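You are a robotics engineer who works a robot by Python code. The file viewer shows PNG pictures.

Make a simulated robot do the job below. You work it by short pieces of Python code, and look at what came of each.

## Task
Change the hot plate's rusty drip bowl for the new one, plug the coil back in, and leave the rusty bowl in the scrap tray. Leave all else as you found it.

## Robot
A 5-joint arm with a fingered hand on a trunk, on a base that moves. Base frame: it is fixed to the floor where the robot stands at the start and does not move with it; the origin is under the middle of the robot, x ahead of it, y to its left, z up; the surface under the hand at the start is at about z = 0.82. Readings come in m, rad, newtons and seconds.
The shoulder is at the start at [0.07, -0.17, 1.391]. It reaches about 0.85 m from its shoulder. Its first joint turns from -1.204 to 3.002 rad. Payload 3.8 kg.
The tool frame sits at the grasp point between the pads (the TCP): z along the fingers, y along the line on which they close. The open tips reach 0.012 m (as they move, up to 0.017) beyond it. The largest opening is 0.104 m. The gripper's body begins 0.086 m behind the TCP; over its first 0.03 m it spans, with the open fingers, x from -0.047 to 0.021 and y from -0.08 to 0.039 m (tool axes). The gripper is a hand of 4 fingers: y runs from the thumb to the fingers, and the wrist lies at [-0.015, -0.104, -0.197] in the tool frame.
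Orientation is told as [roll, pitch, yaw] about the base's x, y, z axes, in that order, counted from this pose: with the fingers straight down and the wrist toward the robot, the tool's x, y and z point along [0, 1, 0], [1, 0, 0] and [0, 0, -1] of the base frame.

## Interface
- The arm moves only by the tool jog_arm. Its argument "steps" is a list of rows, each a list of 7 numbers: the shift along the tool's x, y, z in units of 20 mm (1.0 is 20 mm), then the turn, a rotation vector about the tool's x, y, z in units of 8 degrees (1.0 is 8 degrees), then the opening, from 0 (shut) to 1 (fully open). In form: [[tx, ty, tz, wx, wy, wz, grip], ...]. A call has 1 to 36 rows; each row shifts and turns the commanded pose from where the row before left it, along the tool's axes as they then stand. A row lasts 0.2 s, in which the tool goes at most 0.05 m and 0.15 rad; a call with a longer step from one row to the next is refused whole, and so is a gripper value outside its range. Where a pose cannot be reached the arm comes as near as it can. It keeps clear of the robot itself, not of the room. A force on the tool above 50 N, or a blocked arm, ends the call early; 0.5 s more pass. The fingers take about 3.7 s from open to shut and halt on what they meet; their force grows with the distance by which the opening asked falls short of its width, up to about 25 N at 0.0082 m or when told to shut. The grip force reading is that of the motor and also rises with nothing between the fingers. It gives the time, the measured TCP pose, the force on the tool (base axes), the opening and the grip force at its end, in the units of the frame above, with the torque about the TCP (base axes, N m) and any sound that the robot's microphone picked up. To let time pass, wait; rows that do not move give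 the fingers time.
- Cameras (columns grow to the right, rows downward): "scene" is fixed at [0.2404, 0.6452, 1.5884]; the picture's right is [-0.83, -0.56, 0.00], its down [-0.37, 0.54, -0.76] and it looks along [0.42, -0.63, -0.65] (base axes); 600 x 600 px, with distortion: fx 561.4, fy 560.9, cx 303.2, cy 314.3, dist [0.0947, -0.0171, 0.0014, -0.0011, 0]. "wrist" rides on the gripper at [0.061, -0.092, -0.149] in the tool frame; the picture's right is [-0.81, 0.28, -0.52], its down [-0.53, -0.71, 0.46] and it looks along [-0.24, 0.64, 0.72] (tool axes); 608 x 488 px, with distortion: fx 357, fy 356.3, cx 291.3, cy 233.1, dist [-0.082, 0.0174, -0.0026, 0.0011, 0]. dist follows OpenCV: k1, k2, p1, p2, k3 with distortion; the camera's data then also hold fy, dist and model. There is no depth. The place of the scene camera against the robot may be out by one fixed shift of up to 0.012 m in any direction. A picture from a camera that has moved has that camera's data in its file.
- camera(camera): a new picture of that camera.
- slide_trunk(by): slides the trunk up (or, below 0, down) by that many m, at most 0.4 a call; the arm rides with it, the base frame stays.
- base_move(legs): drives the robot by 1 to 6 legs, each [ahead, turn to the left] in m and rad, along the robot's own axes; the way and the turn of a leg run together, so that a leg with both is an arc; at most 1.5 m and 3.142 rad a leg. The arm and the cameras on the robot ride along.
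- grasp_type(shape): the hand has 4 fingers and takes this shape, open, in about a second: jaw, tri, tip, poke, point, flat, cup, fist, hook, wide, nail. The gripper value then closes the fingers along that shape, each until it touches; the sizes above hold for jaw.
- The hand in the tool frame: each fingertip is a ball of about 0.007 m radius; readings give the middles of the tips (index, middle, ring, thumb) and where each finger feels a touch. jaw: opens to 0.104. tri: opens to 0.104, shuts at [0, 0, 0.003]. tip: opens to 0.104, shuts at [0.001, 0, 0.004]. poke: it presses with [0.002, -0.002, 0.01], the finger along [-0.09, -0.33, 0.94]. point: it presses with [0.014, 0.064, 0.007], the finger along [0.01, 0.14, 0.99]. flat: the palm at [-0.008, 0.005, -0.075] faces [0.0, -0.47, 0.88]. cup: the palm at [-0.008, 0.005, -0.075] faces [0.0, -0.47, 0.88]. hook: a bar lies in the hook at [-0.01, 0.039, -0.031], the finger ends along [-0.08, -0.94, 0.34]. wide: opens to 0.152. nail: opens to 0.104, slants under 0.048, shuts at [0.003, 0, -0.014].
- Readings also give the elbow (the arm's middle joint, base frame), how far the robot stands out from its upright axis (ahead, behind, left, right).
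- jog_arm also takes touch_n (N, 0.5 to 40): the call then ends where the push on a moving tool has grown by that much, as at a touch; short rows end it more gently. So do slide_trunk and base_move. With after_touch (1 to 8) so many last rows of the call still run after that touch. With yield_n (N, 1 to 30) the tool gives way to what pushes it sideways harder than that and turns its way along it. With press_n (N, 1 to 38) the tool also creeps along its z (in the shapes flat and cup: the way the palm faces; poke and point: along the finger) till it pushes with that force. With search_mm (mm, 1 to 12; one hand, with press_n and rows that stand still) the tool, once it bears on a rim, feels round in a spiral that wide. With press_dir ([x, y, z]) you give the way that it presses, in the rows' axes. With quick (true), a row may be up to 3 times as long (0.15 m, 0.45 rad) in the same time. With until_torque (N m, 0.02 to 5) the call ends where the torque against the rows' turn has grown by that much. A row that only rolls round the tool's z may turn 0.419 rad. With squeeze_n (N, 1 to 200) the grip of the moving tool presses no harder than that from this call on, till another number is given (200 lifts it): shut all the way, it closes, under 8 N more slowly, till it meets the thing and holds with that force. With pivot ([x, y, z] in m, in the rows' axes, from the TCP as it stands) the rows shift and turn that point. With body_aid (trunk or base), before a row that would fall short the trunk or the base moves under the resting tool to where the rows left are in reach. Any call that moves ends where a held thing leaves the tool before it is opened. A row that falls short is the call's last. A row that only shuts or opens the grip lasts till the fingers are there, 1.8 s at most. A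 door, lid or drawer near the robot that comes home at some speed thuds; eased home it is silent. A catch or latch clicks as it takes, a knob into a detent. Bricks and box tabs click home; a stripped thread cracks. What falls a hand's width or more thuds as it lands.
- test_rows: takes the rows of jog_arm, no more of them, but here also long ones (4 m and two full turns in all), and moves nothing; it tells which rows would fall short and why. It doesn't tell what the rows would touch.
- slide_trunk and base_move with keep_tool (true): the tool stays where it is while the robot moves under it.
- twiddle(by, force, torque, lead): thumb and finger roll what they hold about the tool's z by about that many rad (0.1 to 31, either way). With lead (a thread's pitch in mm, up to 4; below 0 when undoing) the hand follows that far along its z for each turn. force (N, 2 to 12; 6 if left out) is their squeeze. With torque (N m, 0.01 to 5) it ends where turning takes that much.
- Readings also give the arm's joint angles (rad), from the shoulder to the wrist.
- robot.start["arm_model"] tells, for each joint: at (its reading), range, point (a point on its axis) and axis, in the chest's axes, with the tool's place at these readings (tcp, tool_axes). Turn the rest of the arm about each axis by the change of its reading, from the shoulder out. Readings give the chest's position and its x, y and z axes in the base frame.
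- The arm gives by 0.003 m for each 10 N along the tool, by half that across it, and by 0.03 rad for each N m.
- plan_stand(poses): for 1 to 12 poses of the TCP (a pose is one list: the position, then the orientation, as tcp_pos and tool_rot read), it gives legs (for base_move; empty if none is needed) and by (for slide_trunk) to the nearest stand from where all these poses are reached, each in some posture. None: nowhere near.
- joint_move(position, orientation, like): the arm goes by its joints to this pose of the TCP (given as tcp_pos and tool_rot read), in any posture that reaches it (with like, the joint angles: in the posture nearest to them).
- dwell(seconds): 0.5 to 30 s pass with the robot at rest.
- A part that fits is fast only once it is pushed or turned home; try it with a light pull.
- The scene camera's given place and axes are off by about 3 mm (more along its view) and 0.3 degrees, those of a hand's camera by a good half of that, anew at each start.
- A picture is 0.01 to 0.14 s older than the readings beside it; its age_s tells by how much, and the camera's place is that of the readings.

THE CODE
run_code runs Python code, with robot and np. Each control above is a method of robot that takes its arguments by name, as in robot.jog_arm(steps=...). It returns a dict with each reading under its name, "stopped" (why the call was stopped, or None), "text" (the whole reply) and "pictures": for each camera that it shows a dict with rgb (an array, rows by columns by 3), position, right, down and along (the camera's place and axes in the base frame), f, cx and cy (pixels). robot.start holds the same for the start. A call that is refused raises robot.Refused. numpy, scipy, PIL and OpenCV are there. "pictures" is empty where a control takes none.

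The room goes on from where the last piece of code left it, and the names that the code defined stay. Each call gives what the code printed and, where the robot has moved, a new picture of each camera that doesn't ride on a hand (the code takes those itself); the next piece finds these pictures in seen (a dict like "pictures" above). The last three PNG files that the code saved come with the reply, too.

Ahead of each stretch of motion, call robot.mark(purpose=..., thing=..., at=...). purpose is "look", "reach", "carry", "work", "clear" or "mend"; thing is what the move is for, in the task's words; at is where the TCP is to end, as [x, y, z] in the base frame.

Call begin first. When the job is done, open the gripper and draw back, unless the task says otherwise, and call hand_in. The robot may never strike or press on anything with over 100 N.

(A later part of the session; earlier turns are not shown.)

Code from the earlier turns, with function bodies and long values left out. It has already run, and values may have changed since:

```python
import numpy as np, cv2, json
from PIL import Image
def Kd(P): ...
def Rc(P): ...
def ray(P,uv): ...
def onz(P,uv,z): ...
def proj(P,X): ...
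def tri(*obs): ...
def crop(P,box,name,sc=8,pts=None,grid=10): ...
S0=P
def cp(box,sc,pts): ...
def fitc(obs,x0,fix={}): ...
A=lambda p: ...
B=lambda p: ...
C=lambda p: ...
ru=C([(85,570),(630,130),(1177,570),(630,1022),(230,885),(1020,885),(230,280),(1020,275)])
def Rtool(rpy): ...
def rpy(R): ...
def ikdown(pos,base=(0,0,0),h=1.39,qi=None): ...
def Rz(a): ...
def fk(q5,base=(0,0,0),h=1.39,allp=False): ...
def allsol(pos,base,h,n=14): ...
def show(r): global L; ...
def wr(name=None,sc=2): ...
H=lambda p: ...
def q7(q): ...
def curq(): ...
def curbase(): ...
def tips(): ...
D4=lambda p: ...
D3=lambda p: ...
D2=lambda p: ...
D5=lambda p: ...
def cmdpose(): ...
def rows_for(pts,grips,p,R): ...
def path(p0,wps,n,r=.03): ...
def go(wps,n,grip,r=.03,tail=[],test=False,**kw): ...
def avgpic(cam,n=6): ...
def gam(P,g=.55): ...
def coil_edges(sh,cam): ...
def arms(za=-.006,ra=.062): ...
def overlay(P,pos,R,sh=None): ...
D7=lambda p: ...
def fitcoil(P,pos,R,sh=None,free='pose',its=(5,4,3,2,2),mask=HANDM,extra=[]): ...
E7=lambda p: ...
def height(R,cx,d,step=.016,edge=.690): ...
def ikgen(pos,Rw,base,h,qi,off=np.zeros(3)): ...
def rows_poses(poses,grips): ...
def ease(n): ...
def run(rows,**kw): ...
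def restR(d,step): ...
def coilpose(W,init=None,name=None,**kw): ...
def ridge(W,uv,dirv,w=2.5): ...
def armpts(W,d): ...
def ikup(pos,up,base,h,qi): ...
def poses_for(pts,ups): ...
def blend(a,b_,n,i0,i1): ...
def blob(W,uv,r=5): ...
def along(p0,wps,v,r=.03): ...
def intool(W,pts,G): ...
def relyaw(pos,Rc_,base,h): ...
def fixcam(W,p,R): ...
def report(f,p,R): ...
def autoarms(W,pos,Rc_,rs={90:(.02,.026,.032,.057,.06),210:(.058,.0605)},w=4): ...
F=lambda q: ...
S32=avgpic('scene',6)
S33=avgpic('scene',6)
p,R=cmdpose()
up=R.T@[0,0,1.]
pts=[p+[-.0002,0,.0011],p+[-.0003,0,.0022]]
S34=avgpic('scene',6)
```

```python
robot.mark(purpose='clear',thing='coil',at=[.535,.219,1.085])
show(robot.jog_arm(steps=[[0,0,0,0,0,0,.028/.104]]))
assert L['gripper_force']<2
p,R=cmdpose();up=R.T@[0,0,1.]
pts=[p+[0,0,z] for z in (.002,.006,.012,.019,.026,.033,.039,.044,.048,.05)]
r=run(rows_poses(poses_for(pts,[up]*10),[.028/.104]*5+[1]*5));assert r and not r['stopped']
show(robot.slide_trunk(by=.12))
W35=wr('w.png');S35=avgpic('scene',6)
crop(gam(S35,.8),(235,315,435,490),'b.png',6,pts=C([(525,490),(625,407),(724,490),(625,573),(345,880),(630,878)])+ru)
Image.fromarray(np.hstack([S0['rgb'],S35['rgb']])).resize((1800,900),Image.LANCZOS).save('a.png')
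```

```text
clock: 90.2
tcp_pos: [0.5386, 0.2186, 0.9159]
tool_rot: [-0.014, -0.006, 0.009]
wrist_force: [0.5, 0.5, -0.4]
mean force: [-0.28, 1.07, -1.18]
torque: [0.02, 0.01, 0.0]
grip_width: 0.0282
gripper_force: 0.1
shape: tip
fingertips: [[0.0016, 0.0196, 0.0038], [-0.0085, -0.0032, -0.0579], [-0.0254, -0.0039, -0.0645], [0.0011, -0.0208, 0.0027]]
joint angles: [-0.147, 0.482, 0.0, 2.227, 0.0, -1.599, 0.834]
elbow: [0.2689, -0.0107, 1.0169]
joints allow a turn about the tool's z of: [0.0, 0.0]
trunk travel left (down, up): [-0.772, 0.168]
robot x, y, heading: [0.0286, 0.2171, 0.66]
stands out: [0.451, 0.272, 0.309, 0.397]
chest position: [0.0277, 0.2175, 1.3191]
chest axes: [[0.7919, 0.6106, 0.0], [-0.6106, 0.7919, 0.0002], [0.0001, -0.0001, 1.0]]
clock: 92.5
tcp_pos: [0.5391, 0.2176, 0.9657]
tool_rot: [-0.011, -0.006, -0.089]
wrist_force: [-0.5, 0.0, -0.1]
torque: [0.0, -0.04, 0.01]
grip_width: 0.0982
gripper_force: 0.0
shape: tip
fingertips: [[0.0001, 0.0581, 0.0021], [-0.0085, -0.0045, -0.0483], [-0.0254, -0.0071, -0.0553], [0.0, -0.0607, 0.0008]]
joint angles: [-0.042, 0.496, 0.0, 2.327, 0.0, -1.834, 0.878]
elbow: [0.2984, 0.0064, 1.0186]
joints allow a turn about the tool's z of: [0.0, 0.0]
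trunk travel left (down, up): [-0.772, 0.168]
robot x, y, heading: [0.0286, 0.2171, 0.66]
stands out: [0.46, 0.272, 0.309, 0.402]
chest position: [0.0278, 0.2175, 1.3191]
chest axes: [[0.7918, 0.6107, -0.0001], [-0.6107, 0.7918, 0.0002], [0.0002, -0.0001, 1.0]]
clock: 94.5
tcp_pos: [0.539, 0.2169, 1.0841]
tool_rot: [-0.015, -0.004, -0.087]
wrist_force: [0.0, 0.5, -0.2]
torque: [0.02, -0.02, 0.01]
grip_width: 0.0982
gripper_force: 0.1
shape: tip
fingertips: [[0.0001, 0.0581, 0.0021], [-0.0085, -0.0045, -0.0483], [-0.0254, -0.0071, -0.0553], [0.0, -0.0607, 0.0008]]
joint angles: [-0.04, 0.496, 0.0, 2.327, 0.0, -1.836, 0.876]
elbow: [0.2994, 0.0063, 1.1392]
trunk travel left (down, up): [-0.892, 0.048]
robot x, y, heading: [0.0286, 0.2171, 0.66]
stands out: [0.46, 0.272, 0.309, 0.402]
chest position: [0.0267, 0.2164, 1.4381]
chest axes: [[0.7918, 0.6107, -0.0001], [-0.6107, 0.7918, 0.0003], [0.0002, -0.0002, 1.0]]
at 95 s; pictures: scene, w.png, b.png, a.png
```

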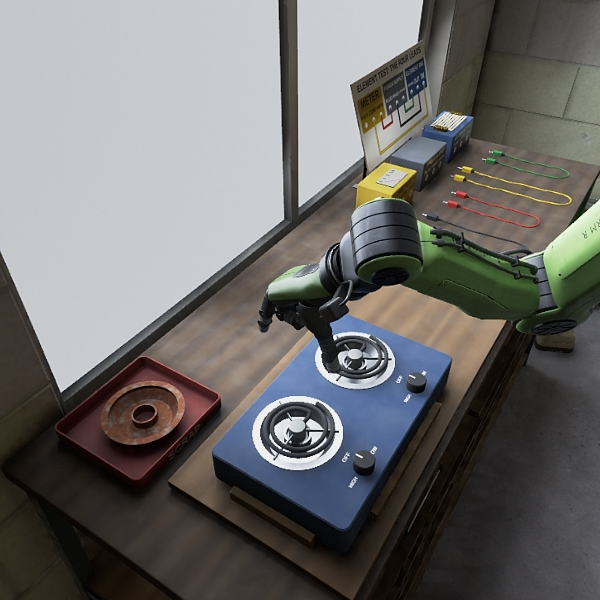

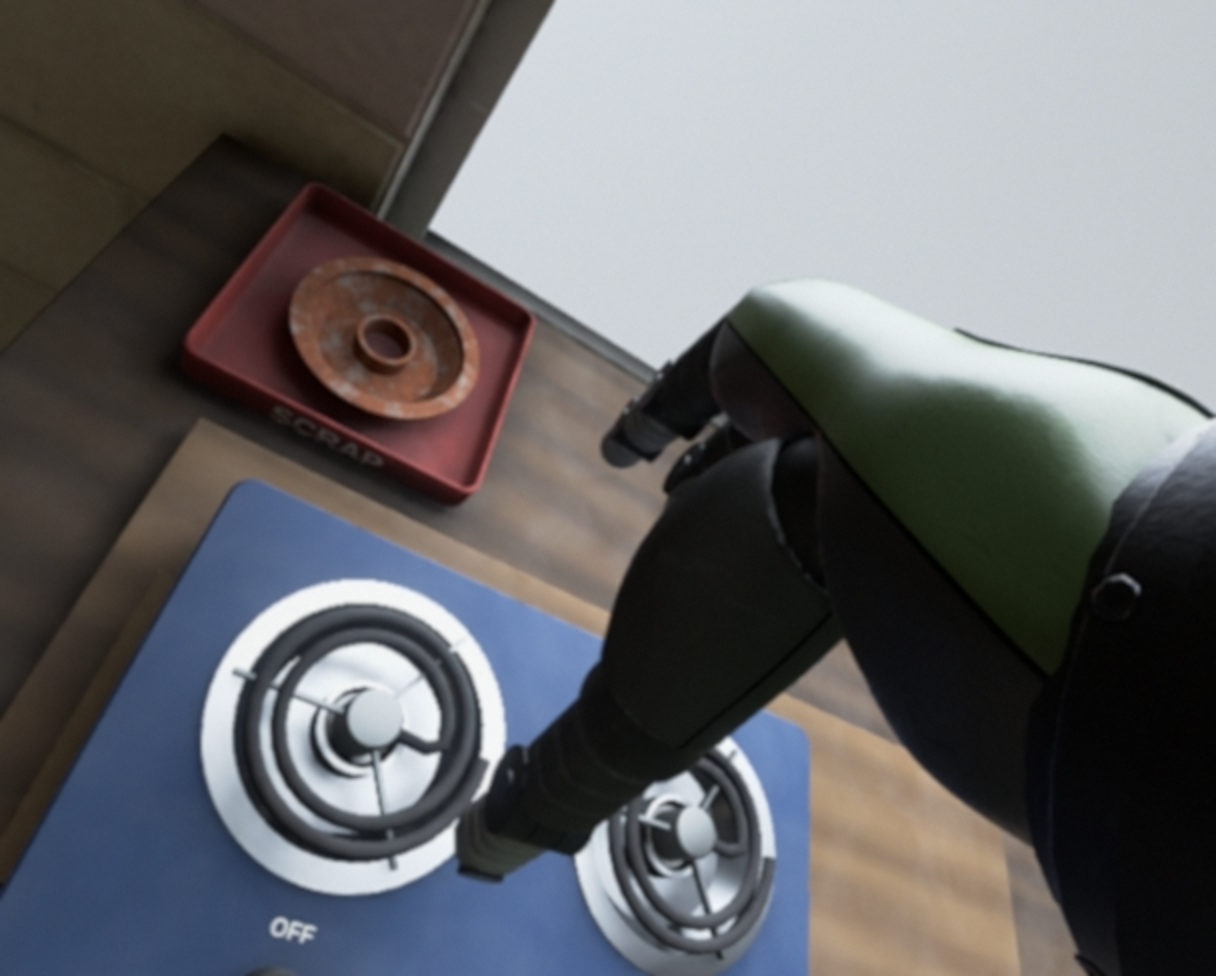

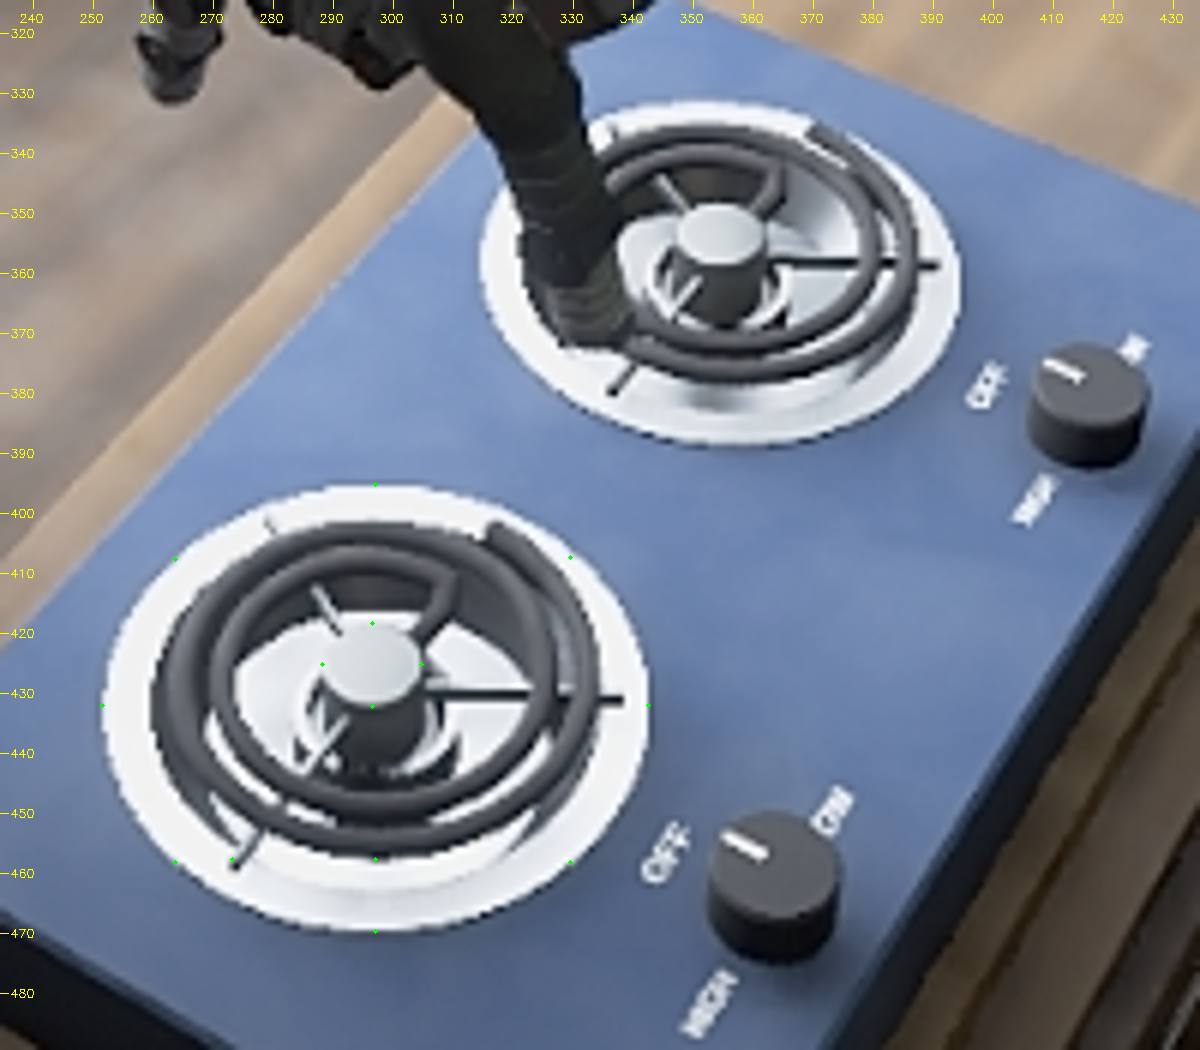

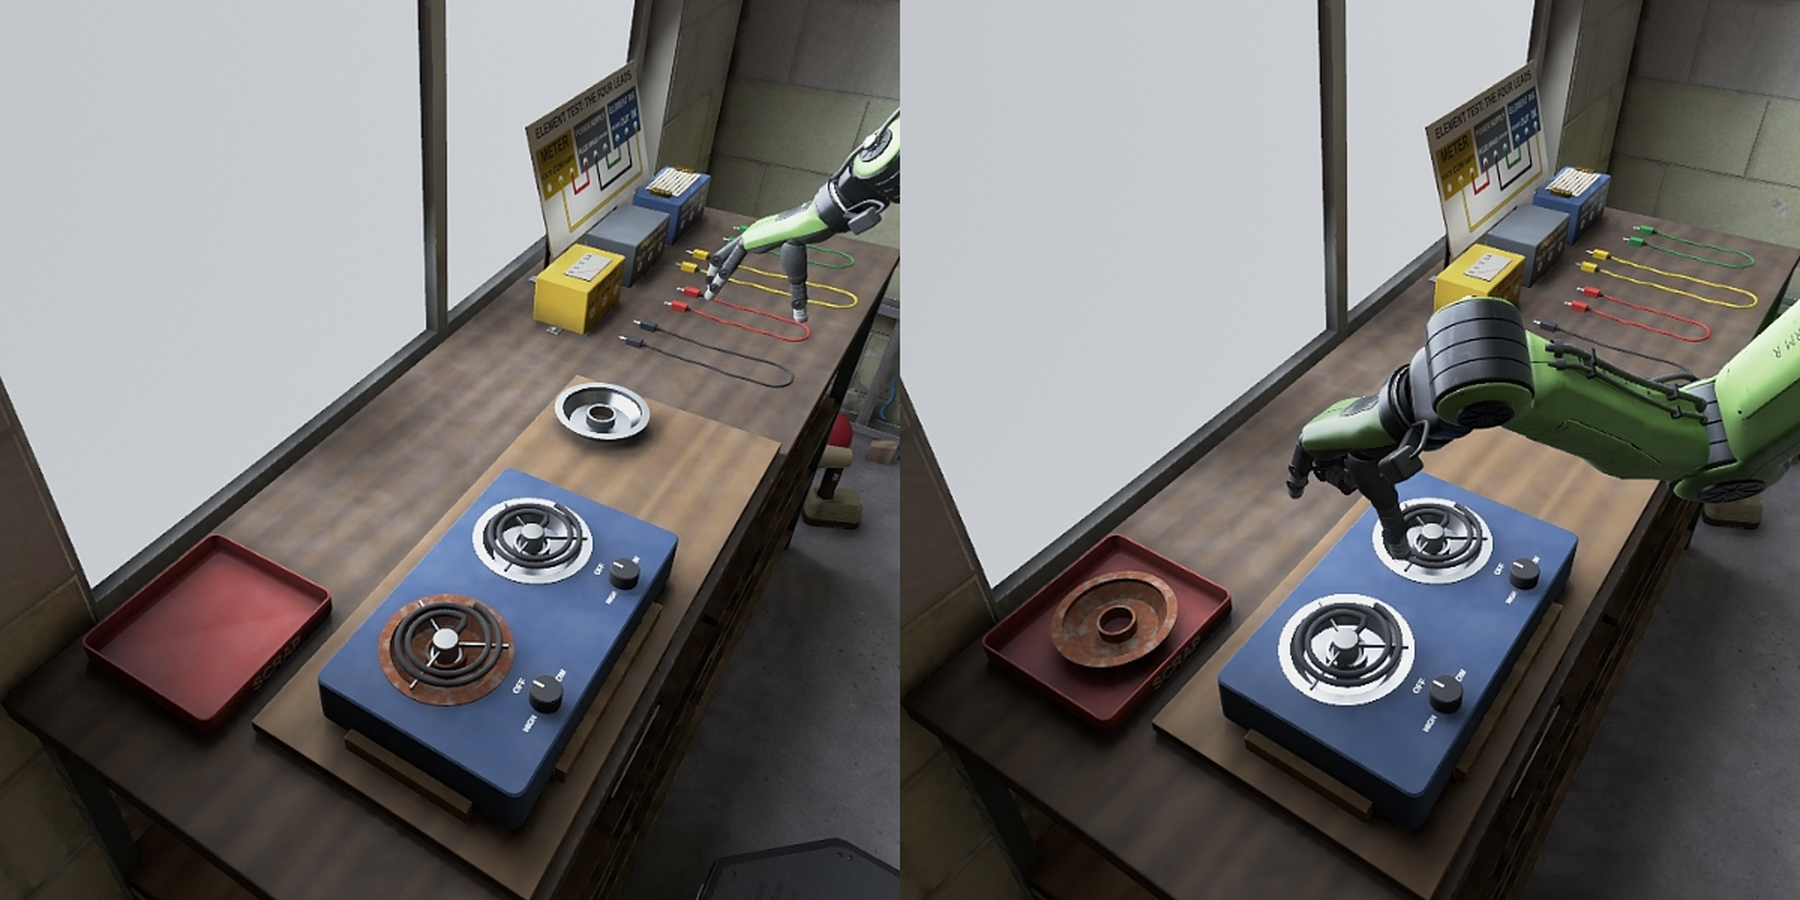

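Request:
hand_in()

```text
Handed in.
```

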